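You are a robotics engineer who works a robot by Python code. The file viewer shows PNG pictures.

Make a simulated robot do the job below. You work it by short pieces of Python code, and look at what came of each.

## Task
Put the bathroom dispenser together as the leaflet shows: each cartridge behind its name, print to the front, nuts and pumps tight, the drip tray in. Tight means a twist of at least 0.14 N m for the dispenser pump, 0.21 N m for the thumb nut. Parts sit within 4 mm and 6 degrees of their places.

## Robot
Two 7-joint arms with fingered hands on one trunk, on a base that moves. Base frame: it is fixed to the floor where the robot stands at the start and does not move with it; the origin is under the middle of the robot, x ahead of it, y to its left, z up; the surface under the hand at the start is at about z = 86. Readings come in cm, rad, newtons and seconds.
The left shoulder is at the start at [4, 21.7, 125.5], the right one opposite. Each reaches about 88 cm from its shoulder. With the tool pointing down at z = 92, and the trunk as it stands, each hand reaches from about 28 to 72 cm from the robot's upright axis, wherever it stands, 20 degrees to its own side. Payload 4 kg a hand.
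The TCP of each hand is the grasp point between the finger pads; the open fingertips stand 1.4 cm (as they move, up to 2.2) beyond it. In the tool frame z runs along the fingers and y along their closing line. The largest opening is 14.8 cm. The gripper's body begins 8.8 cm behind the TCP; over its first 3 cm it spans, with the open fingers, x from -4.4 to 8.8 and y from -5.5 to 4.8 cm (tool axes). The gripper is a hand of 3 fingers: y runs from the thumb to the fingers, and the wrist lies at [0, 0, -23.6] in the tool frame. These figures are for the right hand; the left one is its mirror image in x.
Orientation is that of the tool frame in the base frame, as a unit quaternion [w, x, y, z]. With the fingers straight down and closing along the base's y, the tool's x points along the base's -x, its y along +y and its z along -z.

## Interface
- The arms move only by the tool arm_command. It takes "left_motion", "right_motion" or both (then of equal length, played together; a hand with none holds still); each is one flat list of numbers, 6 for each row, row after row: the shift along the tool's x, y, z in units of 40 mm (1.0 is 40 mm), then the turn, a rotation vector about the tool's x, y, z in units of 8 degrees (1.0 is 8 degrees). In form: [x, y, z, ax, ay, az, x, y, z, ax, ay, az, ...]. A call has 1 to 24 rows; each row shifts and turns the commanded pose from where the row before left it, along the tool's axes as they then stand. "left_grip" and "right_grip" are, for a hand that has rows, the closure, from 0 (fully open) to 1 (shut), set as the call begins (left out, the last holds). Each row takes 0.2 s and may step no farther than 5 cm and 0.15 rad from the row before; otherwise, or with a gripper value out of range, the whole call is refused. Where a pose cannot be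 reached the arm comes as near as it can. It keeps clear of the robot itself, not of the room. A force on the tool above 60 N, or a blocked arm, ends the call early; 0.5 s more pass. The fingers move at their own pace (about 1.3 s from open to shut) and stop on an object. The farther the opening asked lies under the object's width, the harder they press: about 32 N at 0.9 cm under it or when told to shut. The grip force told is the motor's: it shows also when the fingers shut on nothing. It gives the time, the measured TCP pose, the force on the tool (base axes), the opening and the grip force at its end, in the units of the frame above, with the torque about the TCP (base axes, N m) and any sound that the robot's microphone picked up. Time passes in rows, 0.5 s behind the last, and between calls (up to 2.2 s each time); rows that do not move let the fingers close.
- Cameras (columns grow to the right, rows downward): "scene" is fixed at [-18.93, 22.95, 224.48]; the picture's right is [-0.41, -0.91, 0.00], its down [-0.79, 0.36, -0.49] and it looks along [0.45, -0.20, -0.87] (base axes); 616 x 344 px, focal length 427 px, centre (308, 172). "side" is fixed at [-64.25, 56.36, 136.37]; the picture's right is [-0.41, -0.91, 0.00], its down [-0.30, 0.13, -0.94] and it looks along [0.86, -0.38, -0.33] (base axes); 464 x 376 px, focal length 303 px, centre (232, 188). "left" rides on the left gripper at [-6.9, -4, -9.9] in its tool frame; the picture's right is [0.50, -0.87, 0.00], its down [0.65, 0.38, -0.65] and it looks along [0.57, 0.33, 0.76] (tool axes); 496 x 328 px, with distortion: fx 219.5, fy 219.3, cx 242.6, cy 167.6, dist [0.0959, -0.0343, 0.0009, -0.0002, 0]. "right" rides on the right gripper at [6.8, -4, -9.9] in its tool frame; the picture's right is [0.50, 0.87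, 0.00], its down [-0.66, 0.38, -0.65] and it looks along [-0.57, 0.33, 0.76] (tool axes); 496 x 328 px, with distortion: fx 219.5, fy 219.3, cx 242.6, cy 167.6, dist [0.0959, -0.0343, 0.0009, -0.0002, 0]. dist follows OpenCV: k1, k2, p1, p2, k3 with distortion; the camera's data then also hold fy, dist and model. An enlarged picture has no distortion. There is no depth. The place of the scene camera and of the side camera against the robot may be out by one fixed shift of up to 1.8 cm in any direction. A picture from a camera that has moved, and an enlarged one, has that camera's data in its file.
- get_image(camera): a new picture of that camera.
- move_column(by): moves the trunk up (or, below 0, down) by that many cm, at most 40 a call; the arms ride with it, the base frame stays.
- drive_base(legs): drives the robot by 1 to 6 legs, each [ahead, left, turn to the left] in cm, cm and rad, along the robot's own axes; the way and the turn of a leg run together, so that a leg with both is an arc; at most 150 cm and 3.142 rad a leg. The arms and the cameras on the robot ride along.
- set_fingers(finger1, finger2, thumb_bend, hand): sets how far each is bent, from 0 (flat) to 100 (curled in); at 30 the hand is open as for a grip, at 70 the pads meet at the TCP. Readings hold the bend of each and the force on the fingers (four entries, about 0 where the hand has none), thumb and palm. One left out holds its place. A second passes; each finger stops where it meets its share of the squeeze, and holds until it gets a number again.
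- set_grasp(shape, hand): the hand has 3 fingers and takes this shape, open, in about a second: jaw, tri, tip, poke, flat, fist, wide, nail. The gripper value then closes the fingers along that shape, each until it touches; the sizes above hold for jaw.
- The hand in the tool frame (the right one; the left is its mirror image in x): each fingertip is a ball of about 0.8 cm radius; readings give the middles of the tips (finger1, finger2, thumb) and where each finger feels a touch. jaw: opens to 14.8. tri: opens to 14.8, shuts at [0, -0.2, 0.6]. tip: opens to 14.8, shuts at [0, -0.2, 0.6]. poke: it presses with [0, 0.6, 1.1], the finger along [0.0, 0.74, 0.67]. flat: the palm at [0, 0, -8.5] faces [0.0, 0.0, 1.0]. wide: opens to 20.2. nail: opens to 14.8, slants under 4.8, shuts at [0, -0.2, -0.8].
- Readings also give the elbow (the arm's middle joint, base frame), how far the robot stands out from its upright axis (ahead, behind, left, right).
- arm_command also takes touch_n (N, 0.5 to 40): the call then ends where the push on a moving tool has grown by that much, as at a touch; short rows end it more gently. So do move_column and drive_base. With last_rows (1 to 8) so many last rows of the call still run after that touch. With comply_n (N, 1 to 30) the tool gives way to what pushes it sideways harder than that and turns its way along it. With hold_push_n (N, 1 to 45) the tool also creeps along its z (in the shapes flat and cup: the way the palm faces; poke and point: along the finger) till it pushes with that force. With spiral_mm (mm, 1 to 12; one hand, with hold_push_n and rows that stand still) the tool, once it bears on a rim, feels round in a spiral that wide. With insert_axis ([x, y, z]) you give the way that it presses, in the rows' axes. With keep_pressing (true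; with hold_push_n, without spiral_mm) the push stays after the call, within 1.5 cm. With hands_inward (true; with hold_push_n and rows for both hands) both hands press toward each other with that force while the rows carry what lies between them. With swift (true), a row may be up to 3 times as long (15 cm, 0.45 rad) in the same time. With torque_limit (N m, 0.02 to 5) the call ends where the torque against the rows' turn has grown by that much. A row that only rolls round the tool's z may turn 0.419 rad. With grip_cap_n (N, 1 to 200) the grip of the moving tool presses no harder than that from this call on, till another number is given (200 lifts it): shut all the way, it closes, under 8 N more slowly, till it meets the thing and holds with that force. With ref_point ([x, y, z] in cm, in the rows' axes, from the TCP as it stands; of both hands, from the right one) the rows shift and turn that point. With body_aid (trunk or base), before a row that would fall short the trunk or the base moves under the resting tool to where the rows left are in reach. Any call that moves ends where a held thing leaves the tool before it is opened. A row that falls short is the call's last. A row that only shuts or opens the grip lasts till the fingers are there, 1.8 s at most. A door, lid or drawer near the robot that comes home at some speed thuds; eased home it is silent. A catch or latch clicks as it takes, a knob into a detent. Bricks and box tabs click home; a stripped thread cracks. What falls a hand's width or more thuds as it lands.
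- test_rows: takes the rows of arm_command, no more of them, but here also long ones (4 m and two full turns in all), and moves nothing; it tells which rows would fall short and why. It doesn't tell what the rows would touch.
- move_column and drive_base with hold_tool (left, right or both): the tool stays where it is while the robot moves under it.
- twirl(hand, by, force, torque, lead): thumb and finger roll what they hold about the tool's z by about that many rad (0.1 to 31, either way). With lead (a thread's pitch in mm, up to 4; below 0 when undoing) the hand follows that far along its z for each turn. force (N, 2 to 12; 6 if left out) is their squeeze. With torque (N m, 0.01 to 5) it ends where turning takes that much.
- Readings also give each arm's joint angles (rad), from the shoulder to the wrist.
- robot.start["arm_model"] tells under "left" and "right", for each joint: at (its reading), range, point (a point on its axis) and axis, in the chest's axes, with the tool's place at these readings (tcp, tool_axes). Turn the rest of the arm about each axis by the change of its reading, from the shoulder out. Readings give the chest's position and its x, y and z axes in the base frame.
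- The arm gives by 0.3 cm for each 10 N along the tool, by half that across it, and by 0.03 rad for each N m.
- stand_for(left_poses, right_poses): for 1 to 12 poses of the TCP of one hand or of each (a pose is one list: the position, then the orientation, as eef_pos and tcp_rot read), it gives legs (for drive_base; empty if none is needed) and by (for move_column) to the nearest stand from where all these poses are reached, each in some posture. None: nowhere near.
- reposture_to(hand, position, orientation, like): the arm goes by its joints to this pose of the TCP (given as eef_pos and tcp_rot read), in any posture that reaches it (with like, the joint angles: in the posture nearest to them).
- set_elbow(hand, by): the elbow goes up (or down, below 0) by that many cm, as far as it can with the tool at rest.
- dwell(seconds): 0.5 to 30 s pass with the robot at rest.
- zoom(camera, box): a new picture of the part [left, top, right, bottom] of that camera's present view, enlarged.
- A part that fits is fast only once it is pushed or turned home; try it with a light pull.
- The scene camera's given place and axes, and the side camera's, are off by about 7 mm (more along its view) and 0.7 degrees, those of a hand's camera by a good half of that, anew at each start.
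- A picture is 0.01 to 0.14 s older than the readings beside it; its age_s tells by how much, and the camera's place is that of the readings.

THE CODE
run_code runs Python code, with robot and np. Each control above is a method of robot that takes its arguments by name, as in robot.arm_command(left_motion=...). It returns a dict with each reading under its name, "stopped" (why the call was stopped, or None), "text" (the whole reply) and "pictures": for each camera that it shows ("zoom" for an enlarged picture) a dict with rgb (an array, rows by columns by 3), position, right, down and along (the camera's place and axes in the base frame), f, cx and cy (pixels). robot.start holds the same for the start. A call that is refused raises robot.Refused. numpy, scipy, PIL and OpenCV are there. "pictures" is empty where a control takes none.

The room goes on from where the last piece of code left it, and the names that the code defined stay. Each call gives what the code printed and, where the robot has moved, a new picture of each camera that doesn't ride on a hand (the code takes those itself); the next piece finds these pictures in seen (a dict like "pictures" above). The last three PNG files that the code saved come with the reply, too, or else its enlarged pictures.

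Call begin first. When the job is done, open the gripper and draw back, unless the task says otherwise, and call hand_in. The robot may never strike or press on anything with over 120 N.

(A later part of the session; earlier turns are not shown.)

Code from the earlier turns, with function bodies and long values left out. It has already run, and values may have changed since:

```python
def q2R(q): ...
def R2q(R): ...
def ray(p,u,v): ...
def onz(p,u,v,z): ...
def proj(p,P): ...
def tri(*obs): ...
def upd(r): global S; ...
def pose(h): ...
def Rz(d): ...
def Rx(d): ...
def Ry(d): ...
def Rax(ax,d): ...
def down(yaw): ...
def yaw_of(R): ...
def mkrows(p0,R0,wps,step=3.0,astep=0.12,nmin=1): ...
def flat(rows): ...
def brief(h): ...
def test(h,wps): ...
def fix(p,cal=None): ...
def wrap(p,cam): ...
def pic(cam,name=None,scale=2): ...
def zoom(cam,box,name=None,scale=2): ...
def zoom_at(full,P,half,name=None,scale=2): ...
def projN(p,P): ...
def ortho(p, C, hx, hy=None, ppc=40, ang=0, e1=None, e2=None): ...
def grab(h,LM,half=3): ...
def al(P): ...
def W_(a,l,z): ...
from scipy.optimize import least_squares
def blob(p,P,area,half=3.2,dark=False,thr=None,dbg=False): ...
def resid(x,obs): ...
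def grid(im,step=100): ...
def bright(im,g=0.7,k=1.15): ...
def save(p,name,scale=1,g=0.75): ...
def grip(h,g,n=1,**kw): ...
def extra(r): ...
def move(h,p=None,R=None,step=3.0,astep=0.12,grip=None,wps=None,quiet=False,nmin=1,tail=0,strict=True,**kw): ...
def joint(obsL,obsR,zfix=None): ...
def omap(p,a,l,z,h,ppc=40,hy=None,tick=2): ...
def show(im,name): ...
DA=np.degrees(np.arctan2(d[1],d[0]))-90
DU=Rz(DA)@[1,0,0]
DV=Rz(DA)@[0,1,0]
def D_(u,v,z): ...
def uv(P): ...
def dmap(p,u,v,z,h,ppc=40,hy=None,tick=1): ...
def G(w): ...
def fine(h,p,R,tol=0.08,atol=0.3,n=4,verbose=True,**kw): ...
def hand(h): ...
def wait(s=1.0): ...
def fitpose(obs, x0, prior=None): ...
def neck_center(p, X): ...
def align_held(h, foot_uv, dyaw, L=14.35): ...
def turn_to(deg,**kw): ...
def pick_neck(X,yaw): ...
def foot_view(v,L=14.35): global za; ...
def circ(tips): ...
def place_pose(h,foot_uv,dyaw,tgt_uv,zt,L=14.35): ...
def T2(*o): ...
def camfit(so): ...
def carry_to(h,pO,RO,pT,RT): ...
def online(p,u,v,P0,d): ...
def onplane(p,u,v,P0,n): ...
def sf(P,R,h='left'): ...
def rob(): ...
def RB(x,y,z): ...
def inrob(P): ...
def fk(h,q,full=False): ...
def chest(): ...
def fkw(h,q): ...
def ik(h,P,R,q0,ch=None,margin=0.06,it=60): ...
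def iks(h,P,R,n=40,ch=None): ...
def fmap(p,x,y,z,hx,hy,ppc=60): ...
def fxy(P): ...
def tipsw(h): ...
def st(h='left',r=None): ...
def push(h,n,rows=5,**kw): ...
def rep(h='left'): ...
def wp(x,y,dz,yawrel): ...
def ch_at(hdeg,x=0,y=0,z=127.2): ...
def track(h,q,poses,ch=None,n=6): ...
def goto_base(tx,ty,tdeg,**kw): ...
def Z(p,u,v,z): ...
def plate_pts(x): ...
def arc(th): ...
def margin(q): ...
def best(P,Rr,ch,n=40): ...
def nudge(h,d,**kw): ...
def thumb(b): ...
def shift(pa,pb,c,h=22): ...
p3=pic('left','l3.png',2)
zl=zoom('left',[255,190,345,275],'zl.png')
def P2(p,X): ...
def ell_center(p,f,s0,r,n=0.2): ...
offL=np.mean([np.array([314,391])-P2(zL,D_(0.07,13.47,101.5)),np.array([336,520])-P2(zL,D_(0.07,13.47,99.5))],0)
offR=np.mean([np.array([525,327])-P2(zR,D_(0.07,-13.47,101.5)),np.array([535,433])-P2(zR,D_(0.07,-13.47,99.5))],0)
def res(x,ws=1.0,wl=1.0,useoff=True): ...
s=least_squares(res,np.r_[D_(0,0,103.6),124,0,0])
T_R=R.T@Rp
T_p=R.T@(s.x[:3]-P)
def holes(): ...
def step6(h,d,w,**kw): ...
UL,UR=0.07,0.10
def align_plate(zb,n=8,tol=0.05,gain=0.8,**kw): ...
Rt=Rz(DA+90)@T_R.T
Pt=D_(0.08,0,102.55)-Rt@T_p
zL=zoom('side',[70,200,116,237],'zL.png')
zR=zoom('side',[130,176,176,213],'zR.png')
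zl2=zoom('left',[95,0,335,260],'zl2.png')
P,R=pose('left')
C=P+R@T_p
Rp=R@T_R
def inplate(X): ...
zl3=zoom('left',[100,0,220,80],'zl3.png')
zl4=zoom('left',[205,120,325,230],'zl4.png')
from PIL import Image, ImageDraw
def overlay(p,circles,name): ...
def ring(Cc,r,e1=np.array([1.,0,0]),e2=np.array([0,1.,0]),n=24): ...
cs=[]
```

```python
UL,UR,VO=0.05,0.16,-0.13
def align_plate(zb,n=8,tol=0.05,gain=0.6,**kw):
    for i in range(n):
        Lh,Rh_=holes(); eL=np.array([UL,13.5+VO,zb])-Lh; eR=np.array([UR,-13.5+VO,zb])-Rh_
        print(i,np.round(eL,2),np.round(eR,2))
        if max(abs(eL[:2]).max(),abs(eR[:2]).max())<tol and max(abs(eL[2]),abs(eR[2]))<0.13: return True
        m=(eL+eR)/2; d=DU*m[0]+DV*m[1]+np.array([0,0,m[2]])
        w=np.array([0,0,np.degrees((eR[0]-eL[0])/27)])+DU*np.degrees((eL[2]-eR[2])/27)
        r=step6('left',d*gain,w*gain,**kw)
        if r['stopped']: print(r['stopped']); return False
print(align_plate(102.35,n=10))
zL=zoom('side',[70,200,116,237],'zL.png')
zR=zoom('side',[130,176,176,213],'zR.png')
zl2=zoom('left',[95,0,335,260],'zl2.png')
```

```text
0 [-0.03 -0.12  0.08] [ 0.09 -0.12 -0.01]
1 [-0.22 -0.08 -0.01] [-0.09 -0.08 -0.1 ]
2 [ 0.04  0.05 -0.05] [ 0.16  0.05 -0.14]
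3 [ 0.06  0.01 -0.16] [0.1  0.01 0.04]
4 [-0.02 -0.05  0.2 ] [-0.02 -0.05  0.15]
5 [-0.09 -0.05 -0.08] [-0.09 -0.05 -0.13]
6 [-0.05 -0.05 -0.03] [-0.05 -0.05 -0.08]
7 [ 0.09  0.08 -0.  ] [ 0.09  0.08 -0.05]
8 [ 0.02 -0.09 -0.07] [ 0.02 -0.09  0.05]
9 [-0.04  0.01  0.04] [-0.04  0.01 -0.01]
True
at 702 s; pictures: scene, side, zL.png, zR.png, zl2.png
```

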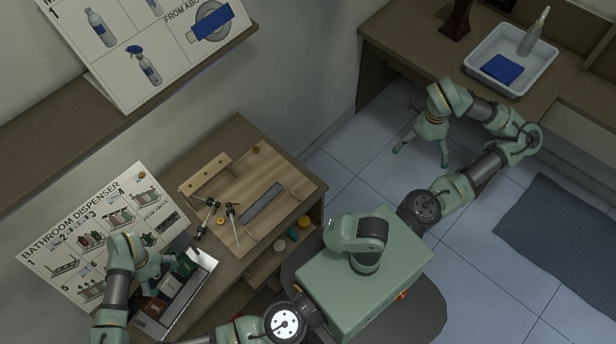

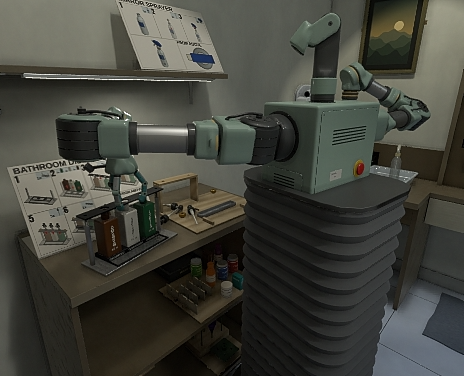

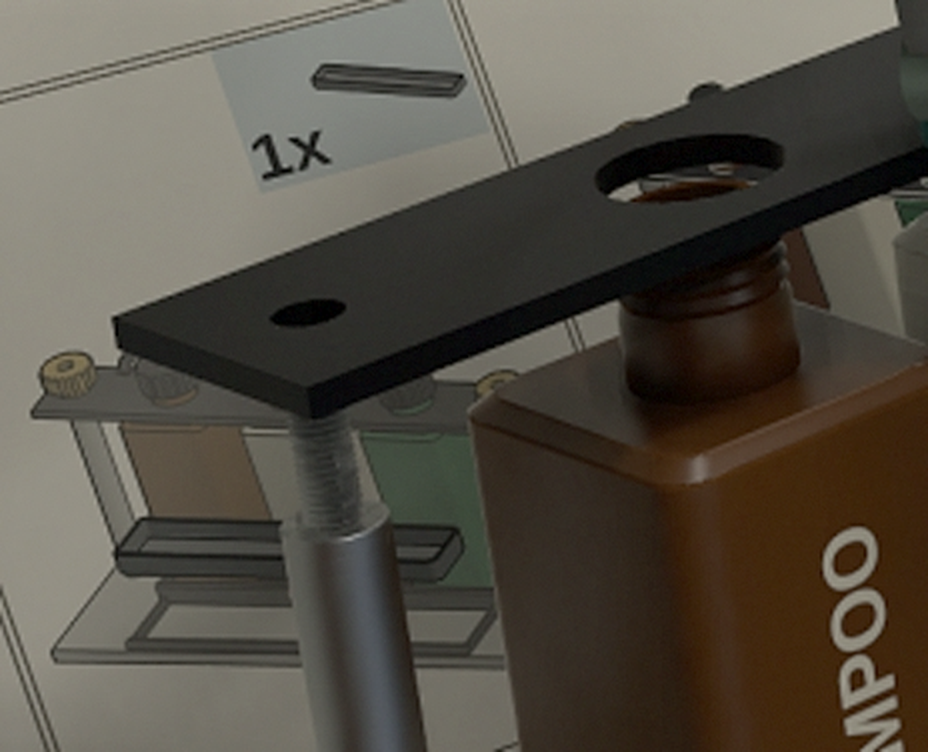

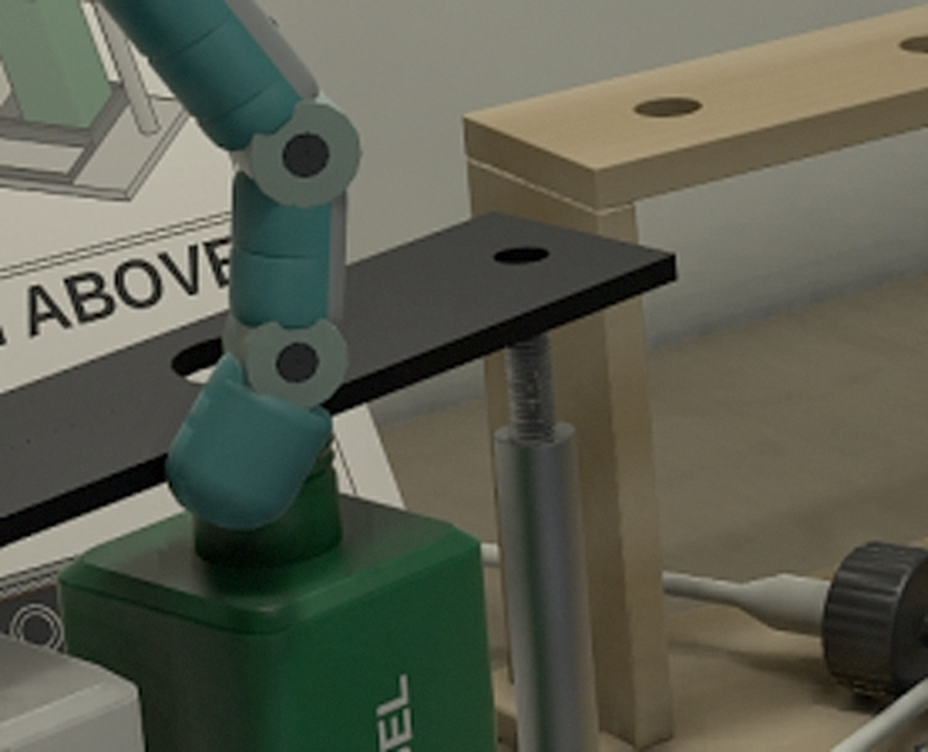

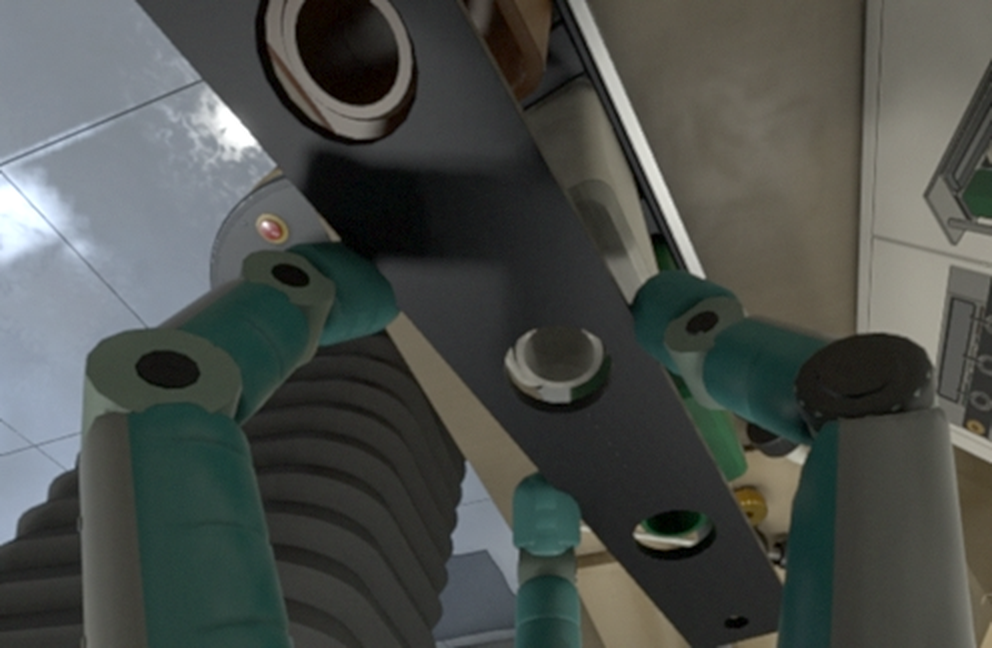

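```python
def rel(h,ds,**kw):
    P,R=pose(h); rows=[]
    for d in ds: rows+=[float(x) for x in R.T@np.array(d)/4.0]+[0.0,0.0,0.0]
    r=robot.arm_command(**{h+'_motion':rows},**kw); upd(r); print('rel',r['stopped'],r.get('heard')); return r
dz=np.array([0,0,-0.1])
r=rel('left',[dz+DV*0.03]*2+[dz]*5,touch_n=2.0)
wait(0.5); rep(); print(holes())
zL=zoom('side',[70,200,116,237],'zL.png')
zR=zoom('side',[130,176,176,213],'zR.png')
zl2=zoom('left',[95,0,335,260],'zl2.png')
```

```text
rel stopped in row 7 (left hand): the force on the tool changed by as much as was asked; the commanded pose now lies on the row's line, as far along as the tool got None
t 704.8 P [30.55, 50.25, 102.51] F [0.25, 0.54, -0.47] T [-0.08, -0.08, -0.02] w 5.19 ff [6.9, 7.7, 0.0, 0.0, 14.2, 0.0] tips [[-3.9, 2.42, 0.59], [3.86, 2.57, 0.55], [0.04, -2.97, 0.75]] touch [[-3.88, 1.9, 0.6], [3.96, 2.0, 0.6], [0.03, -2.45, 0.74]]
(array([  0.073,  13.416, 101.732]), array([  0.183, -13.584, 101.852]))
at 705 s; pictures: scene, side, zL.png, zR.png, zl2.png
```

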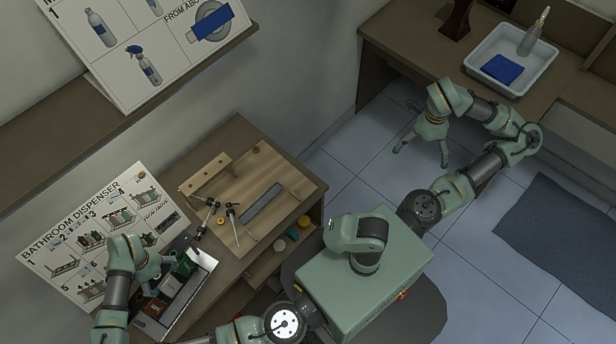

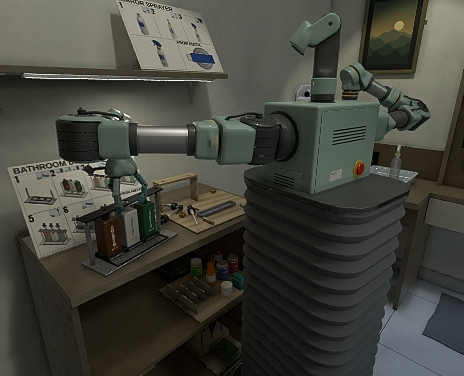

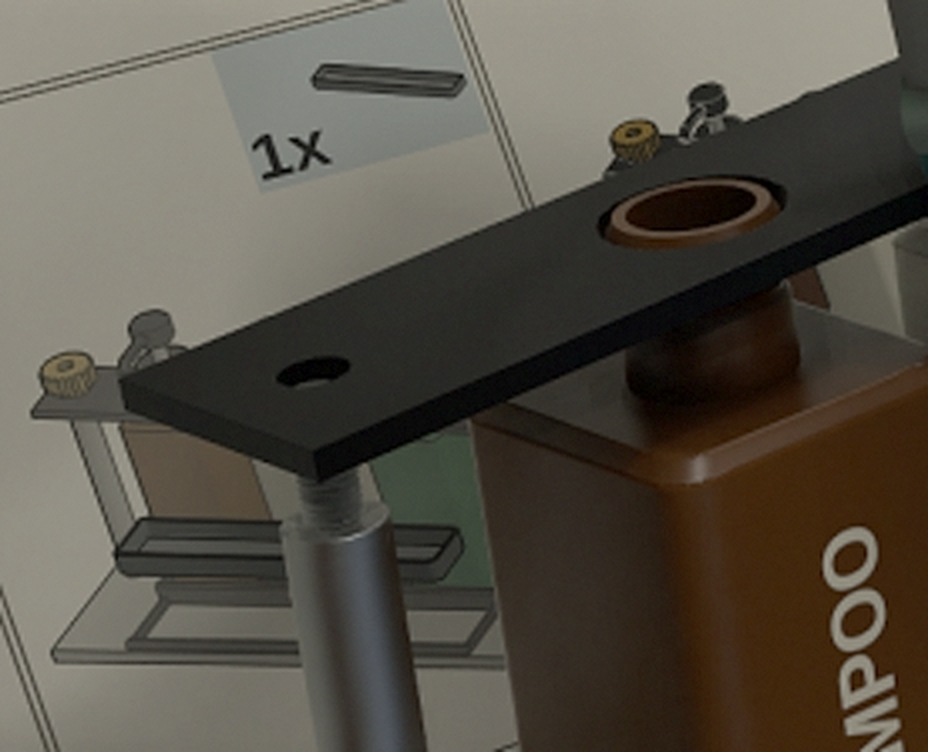

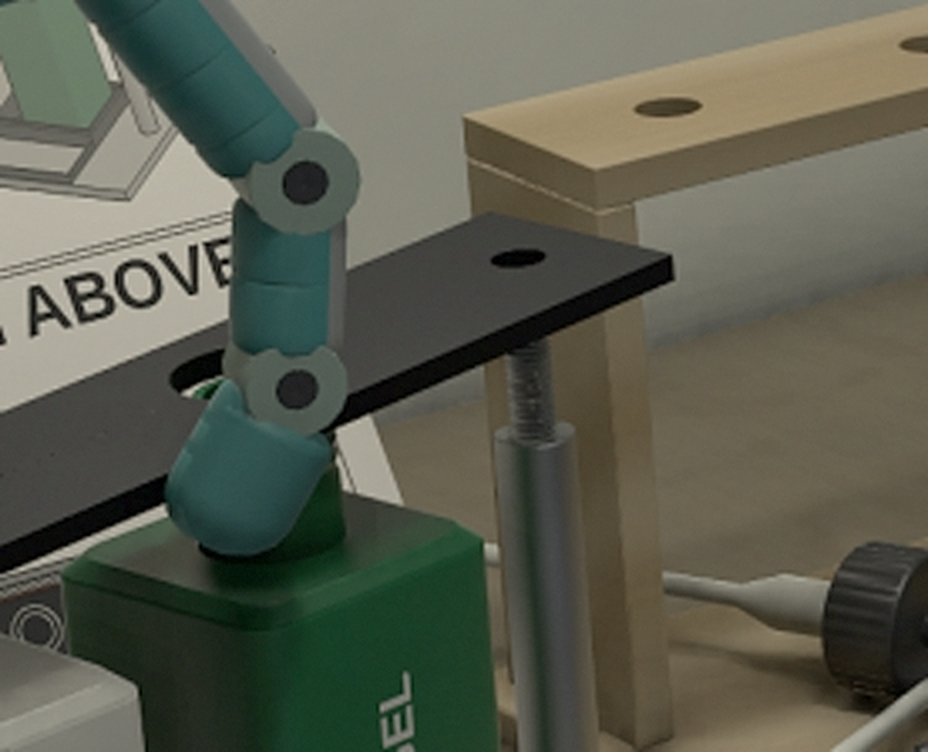

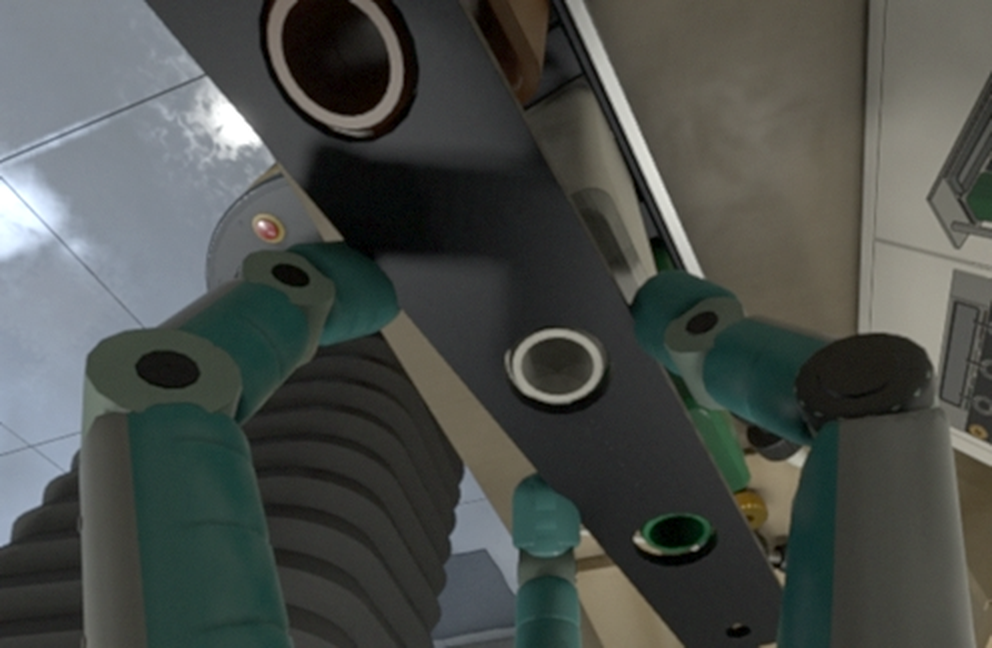

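```python
zl4=zoom('left',[255,190,325,260],'zl4.png')
zG=zoom('side',[110,185,170,233],'zG.png')
sc=pic('scene')
zc=zoom_at(sc,D_(0,-8,102),22,'zc.png')
```

```text
at 705 s; pictures: zl4.png, zG.png, zc.png
```

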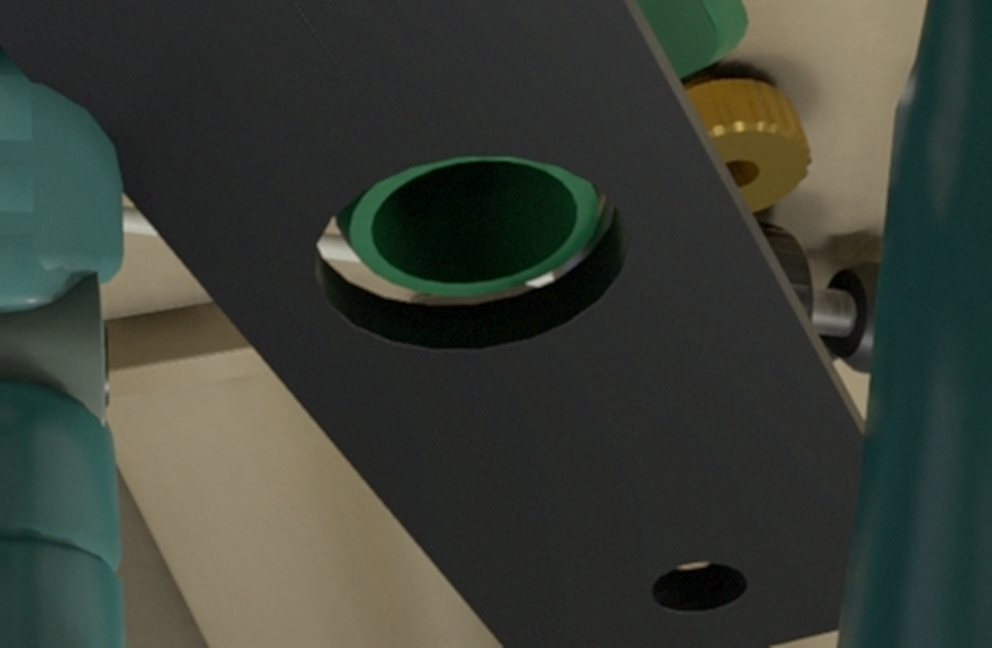

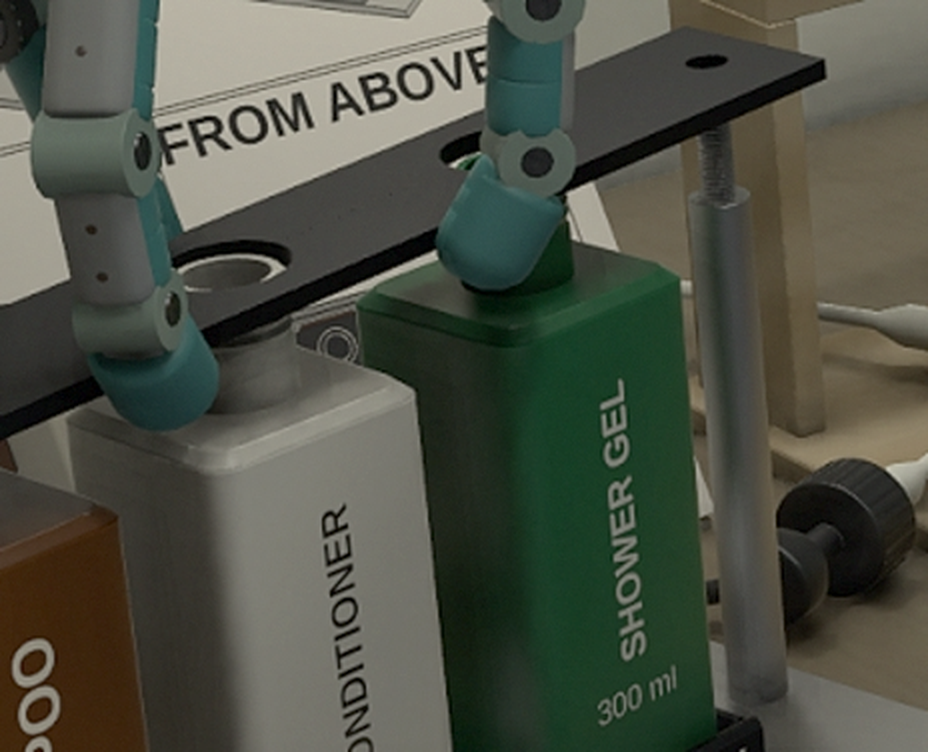

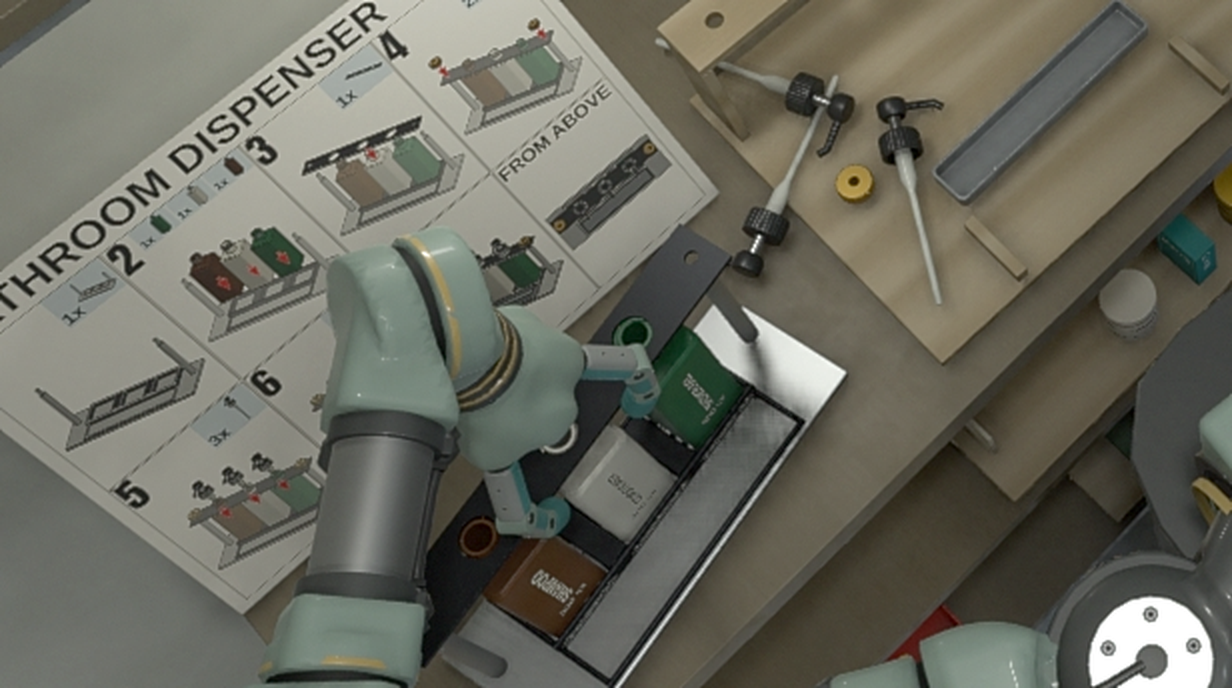

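```python
r=rel('left',[DV*0.06]*2+[np.zeros(3)]*2)
wait(0.5); rep(); print(holes())
zL=zoom('side',[70,200,116,237],'zL.png')
zR=zoom('side',[130,176,176,213],'zR.png')
zl4=zoom('left',[255,190,325,260],'zl4.png')
```

```text
rel None None
t 706.1 P [30.56, 50.19, 102.46] F [0.1, -0.29, 0.27] T [-0.07, -0.12, -0.01] w 5.19 ff [7.0, 7.4, 0.1, 0.0, 14.3, 0.1] tips [[-3.9, 2.42, 0.59], [3.86, 2.57, 0.55], [0.04, -2.97, 0.75]] touch [[-3.86, 1.92, 0.59], [3.9, 2.02, 0.7], [-0.03, -2.43, 0.66]]
(array([  0.047,  13.361, 101.682]), array([  0.157, -13.639, 101.802]))
at 706 s; pictures: scene, side, zL.png, zR.png, zl4.png
```

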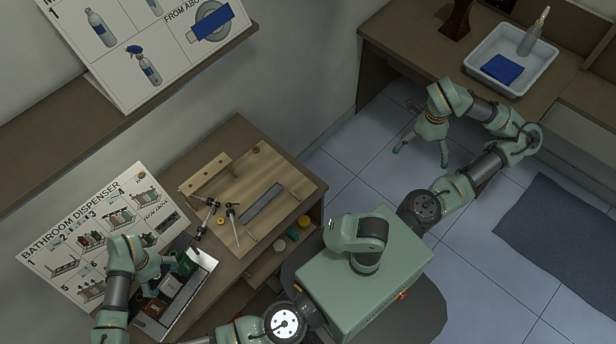

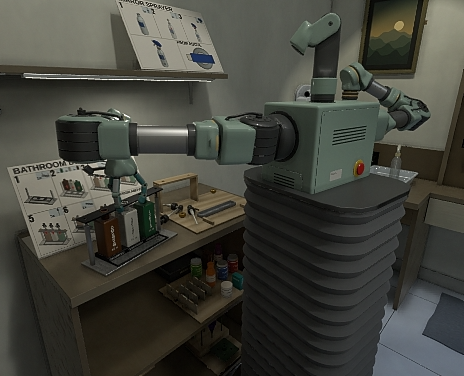

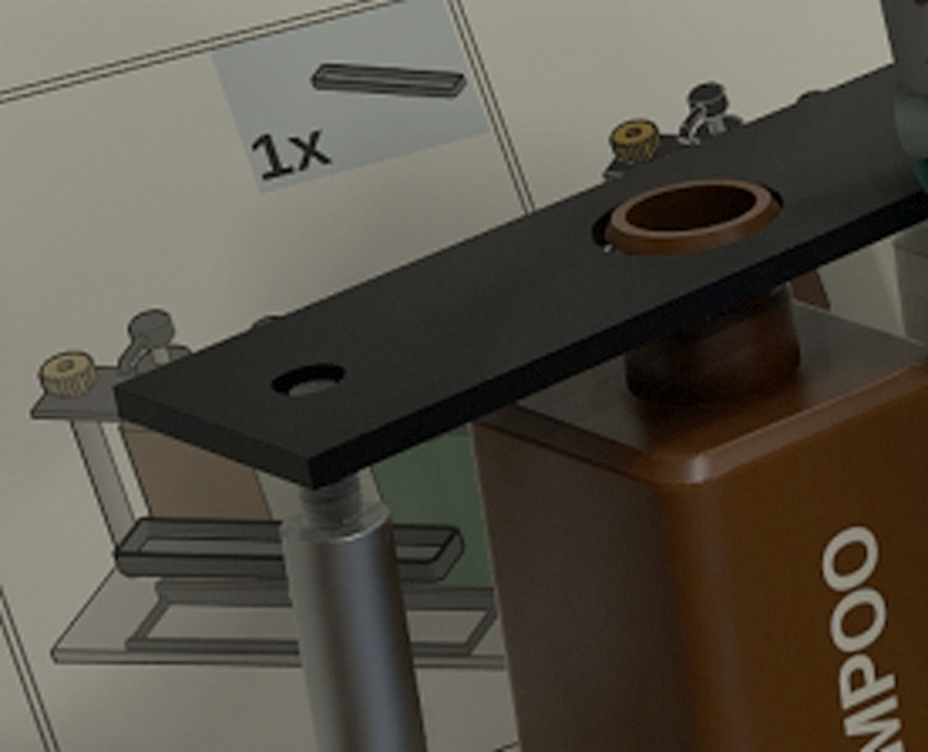

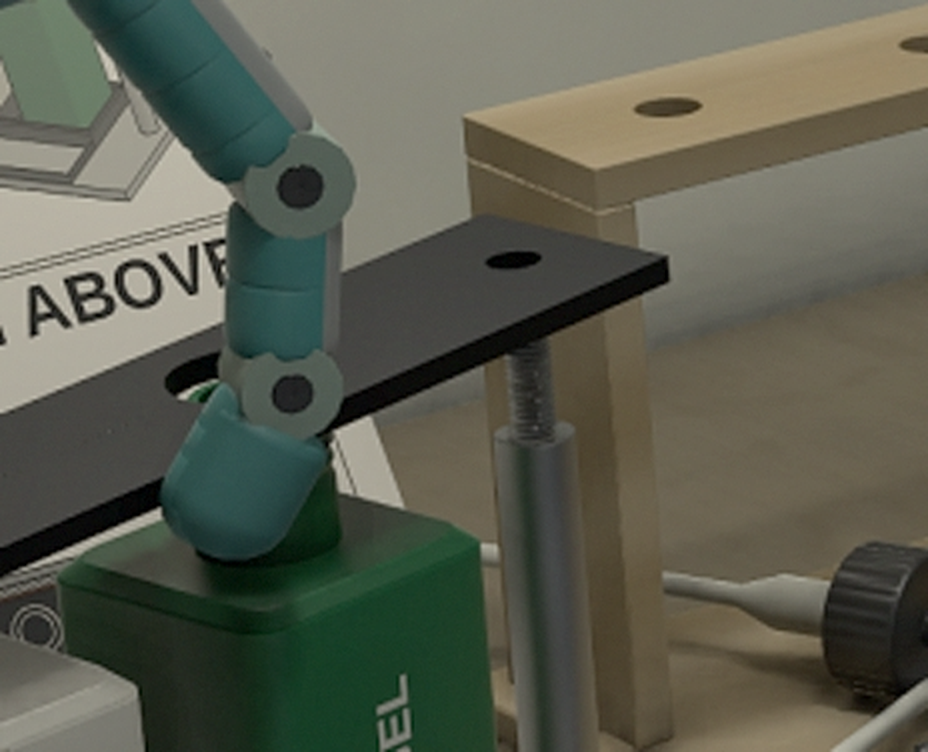

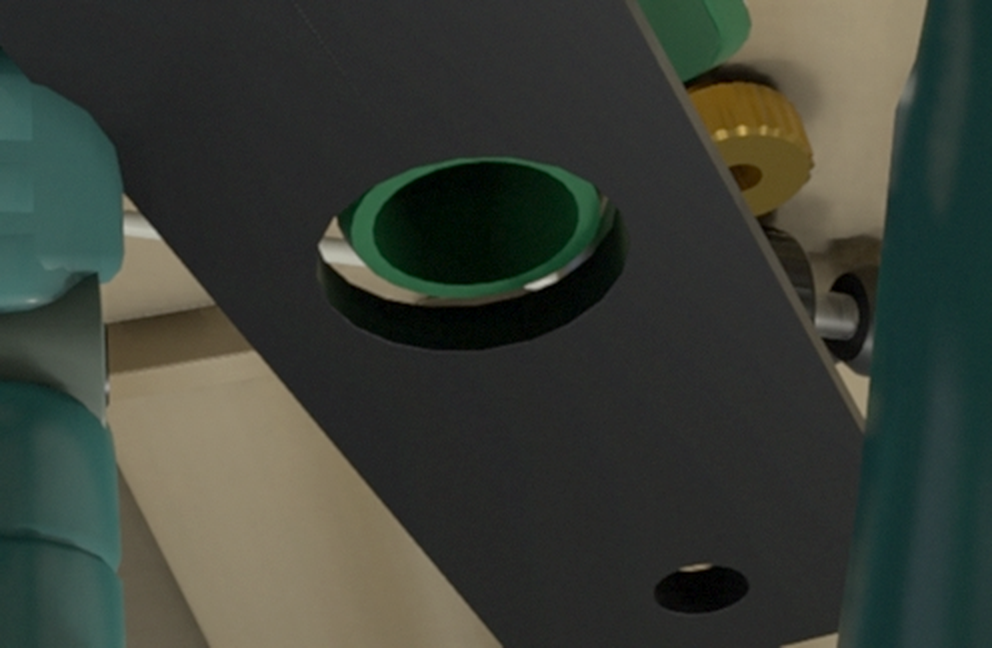

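```python
up=np.array([0,0,0.1])
r=rel('left',[up]*3+[up*0.5-DV*0.05,-DV*0.05]+[np.zeros(3)]*2)
wait(0.5); rep(); print(holes())
zL=zoom('side',[70,200,116,237],'zL.png')
zR=zoom('side',[130,176,176,213],'zR.png')
zl4=zoom('left',[255,190,325,260],'zl4.png')
```

```text
rel None None
t 708.1 P [30.55, 50.04, 102.69] F [-0.08, -0.02, -1.41] T [0.03, 0.01, -0.01] w 5.19 ff [7.1, 7.1, 0.1, 0.1, 14.2, 0.0] tips [[-3.9, 2.42, 0.59], [3.86, 2.57, 0.55], [0.04, -2.97, 0.75]] touch [[-3.91, 1.94, 0.59], [3.88, 2.0, 0.6], [-0.02, -2.4, 0.74]]
(array([ -0.043,  13.244, 101.938]), array([  0.067, -13.756, 102.007]))
at 708 s; pictures: scene, side, zL.png, zR.png, zl4.png
```

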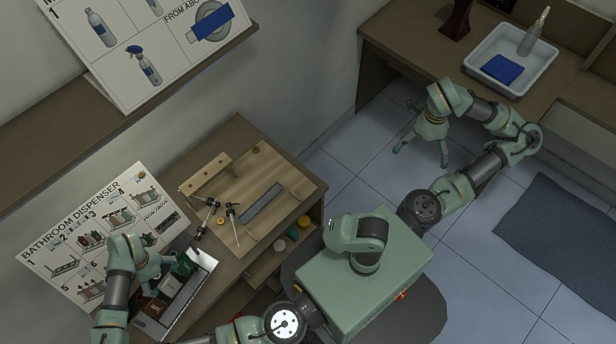

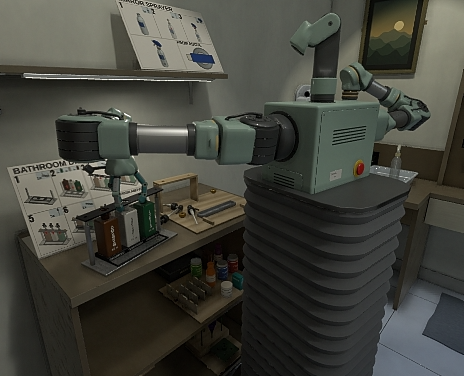

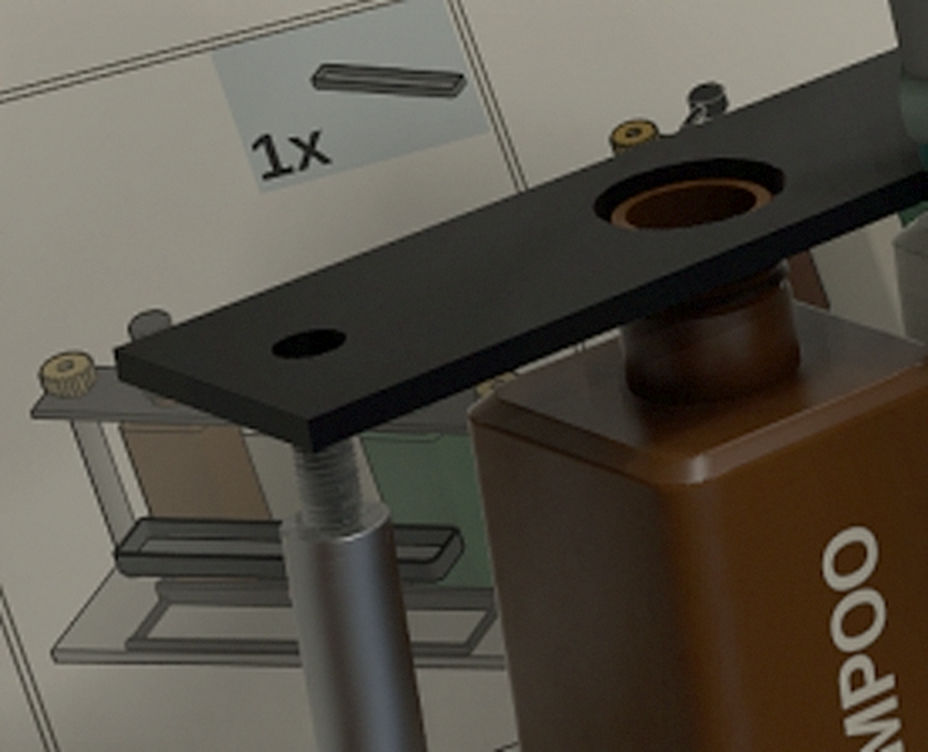

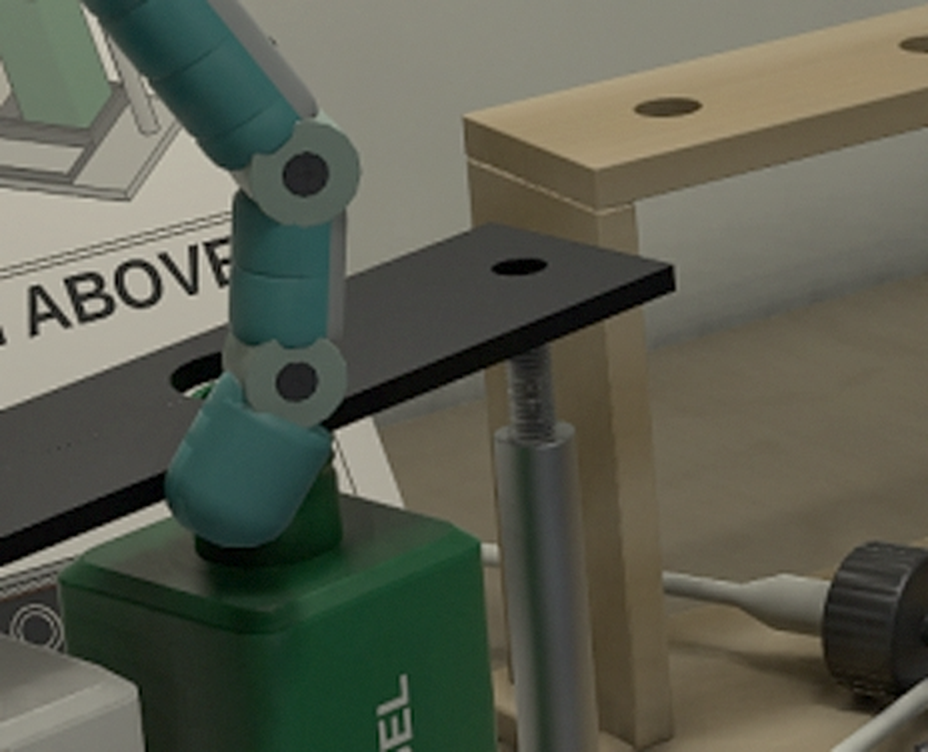

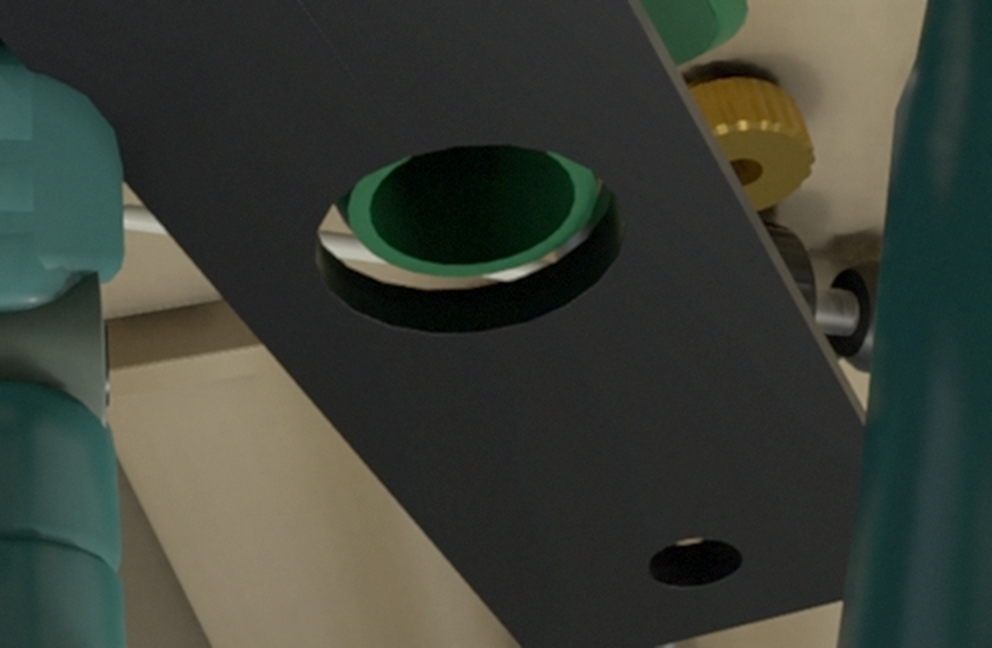

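```python
r=step6('left',np.array([0,0,0.05])-DV*0.06,DU*0.7)
zl4=zoom('left',[255,190,325,260],'zl4a.png')
r=rel('left',[dz]*5,touch_n=2.0)
wait(0.5); rep(); print(holes())
zL=zoom('side',[70,200,116,237],'zL.png')
zR=zoom('side',[130,176,176,213],'zR.png')
zl4=zoom('left',[255,190,325,260],'zl4.png')
```

```text
rel None None
t 710.6 P [30.69, 50.3, 102.37] F [0.27, 0.23, -1.24] T [0.0, 0.03, 0.0] w 5.19 ff [7.0, 7.1, 0.0, 0.1, 14.1, 0.1] tips [[-3.9, 2.42, 0.59], [3.86, 2.57, 0.55], [0.04, -2.97, 0.75]] touch [[-3.85, 1.96, 0.61], [3.9, 2.05, 0.64], [0.05, -2.37, 0.72]]
(array([  0.195,  13.388, 101.776]), array([  0.354, -13.61 , 101.531]))
at 711 s; pictures: scene, side, zL.png, zR.png, zl4.png
```

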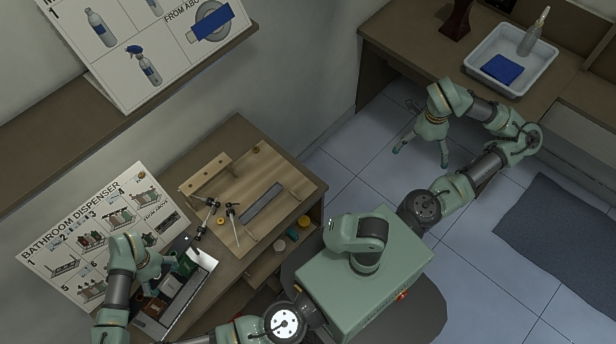

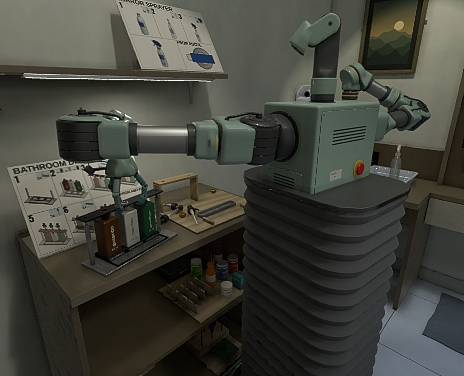

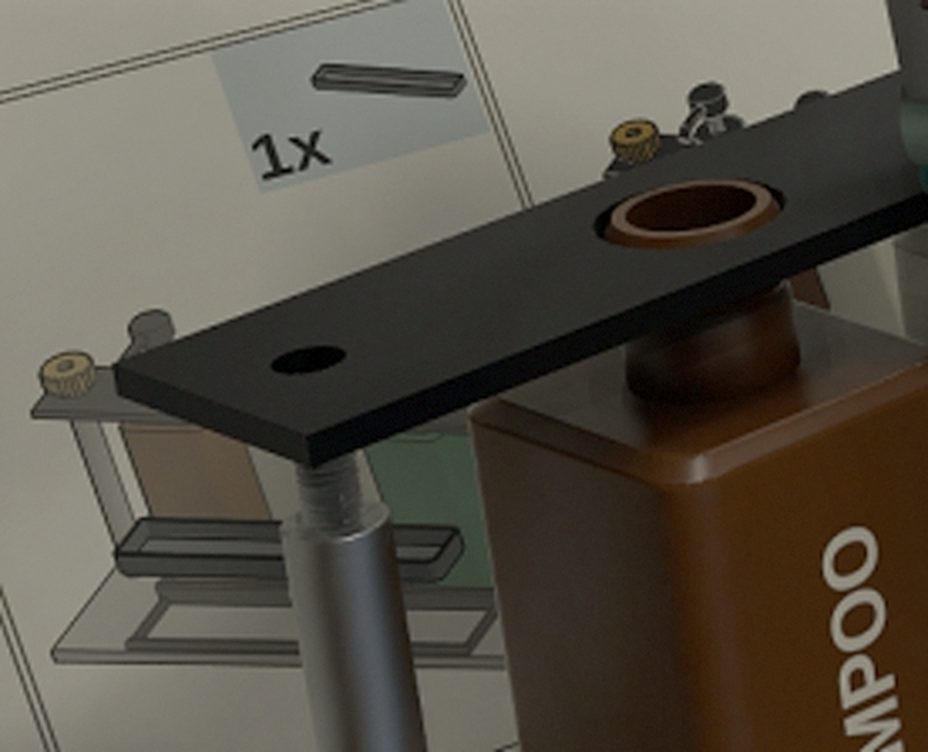

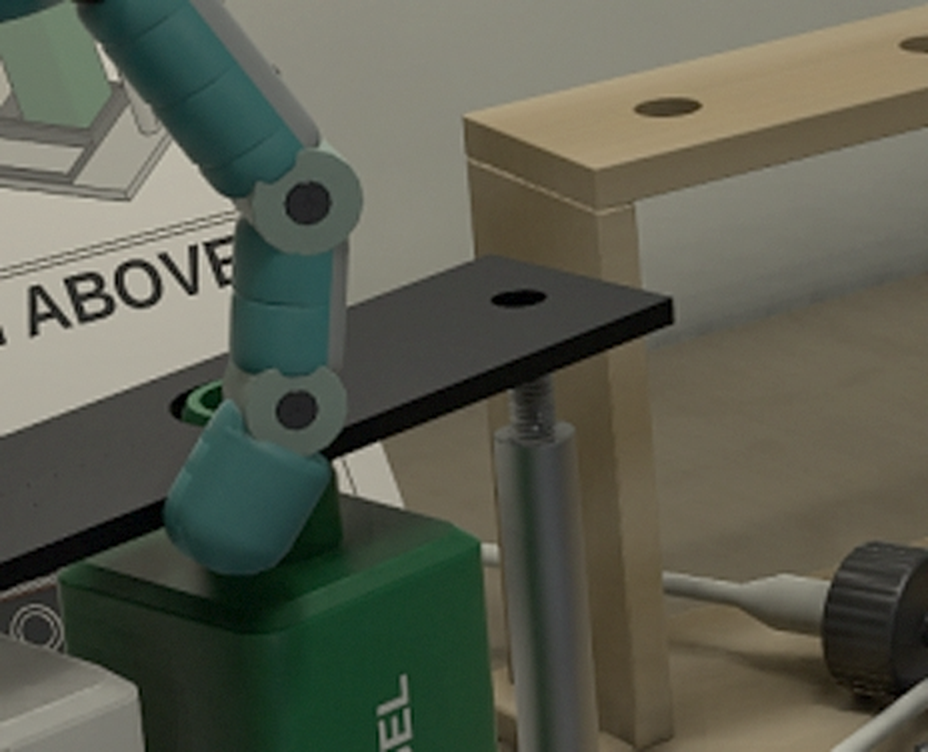

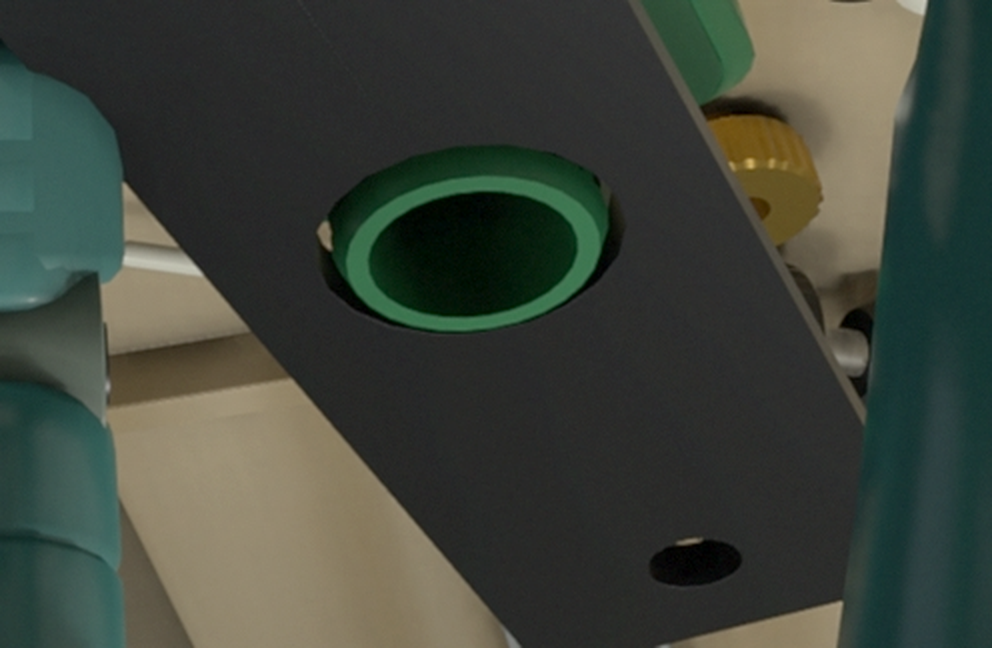

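```python
r=rel('left',[dz]*8,touch_n=2.2)
wait(0.5); rep(); print(holes())
zL=zoom('side',[70,200,116,237],'zL.png')
zR=zoom('side',[130,176,176,213],'zR.png')
zl2=zoom('left',[95,0,335,270],'zl2.png')
```

```text
rel None None
t 713.1 P [30.69, 50.2, 101.58] F [-0.36, -0.21, -1.44] T [0.0, -0.02, -0.01] w 5.19 ff [7.0, 7.1, 0.1, 0.1, 14.2, 0.1] tips [[-3.9, 2.42, 0.59], [3.86, 2.57, 0.55], [0.04, -2.97, 0.75]] touch [[-3.96, 1.91, 0.52], [3.85, 1.94, 0.67], [-0.03, -2.33, 0.7]]
(array([  0.139,  13.305, 100.986]), array([  0.297, -13.693, 100.741]))
at 713 s; pictures: scene, side, zL.png, zR.png, zl2.png
```

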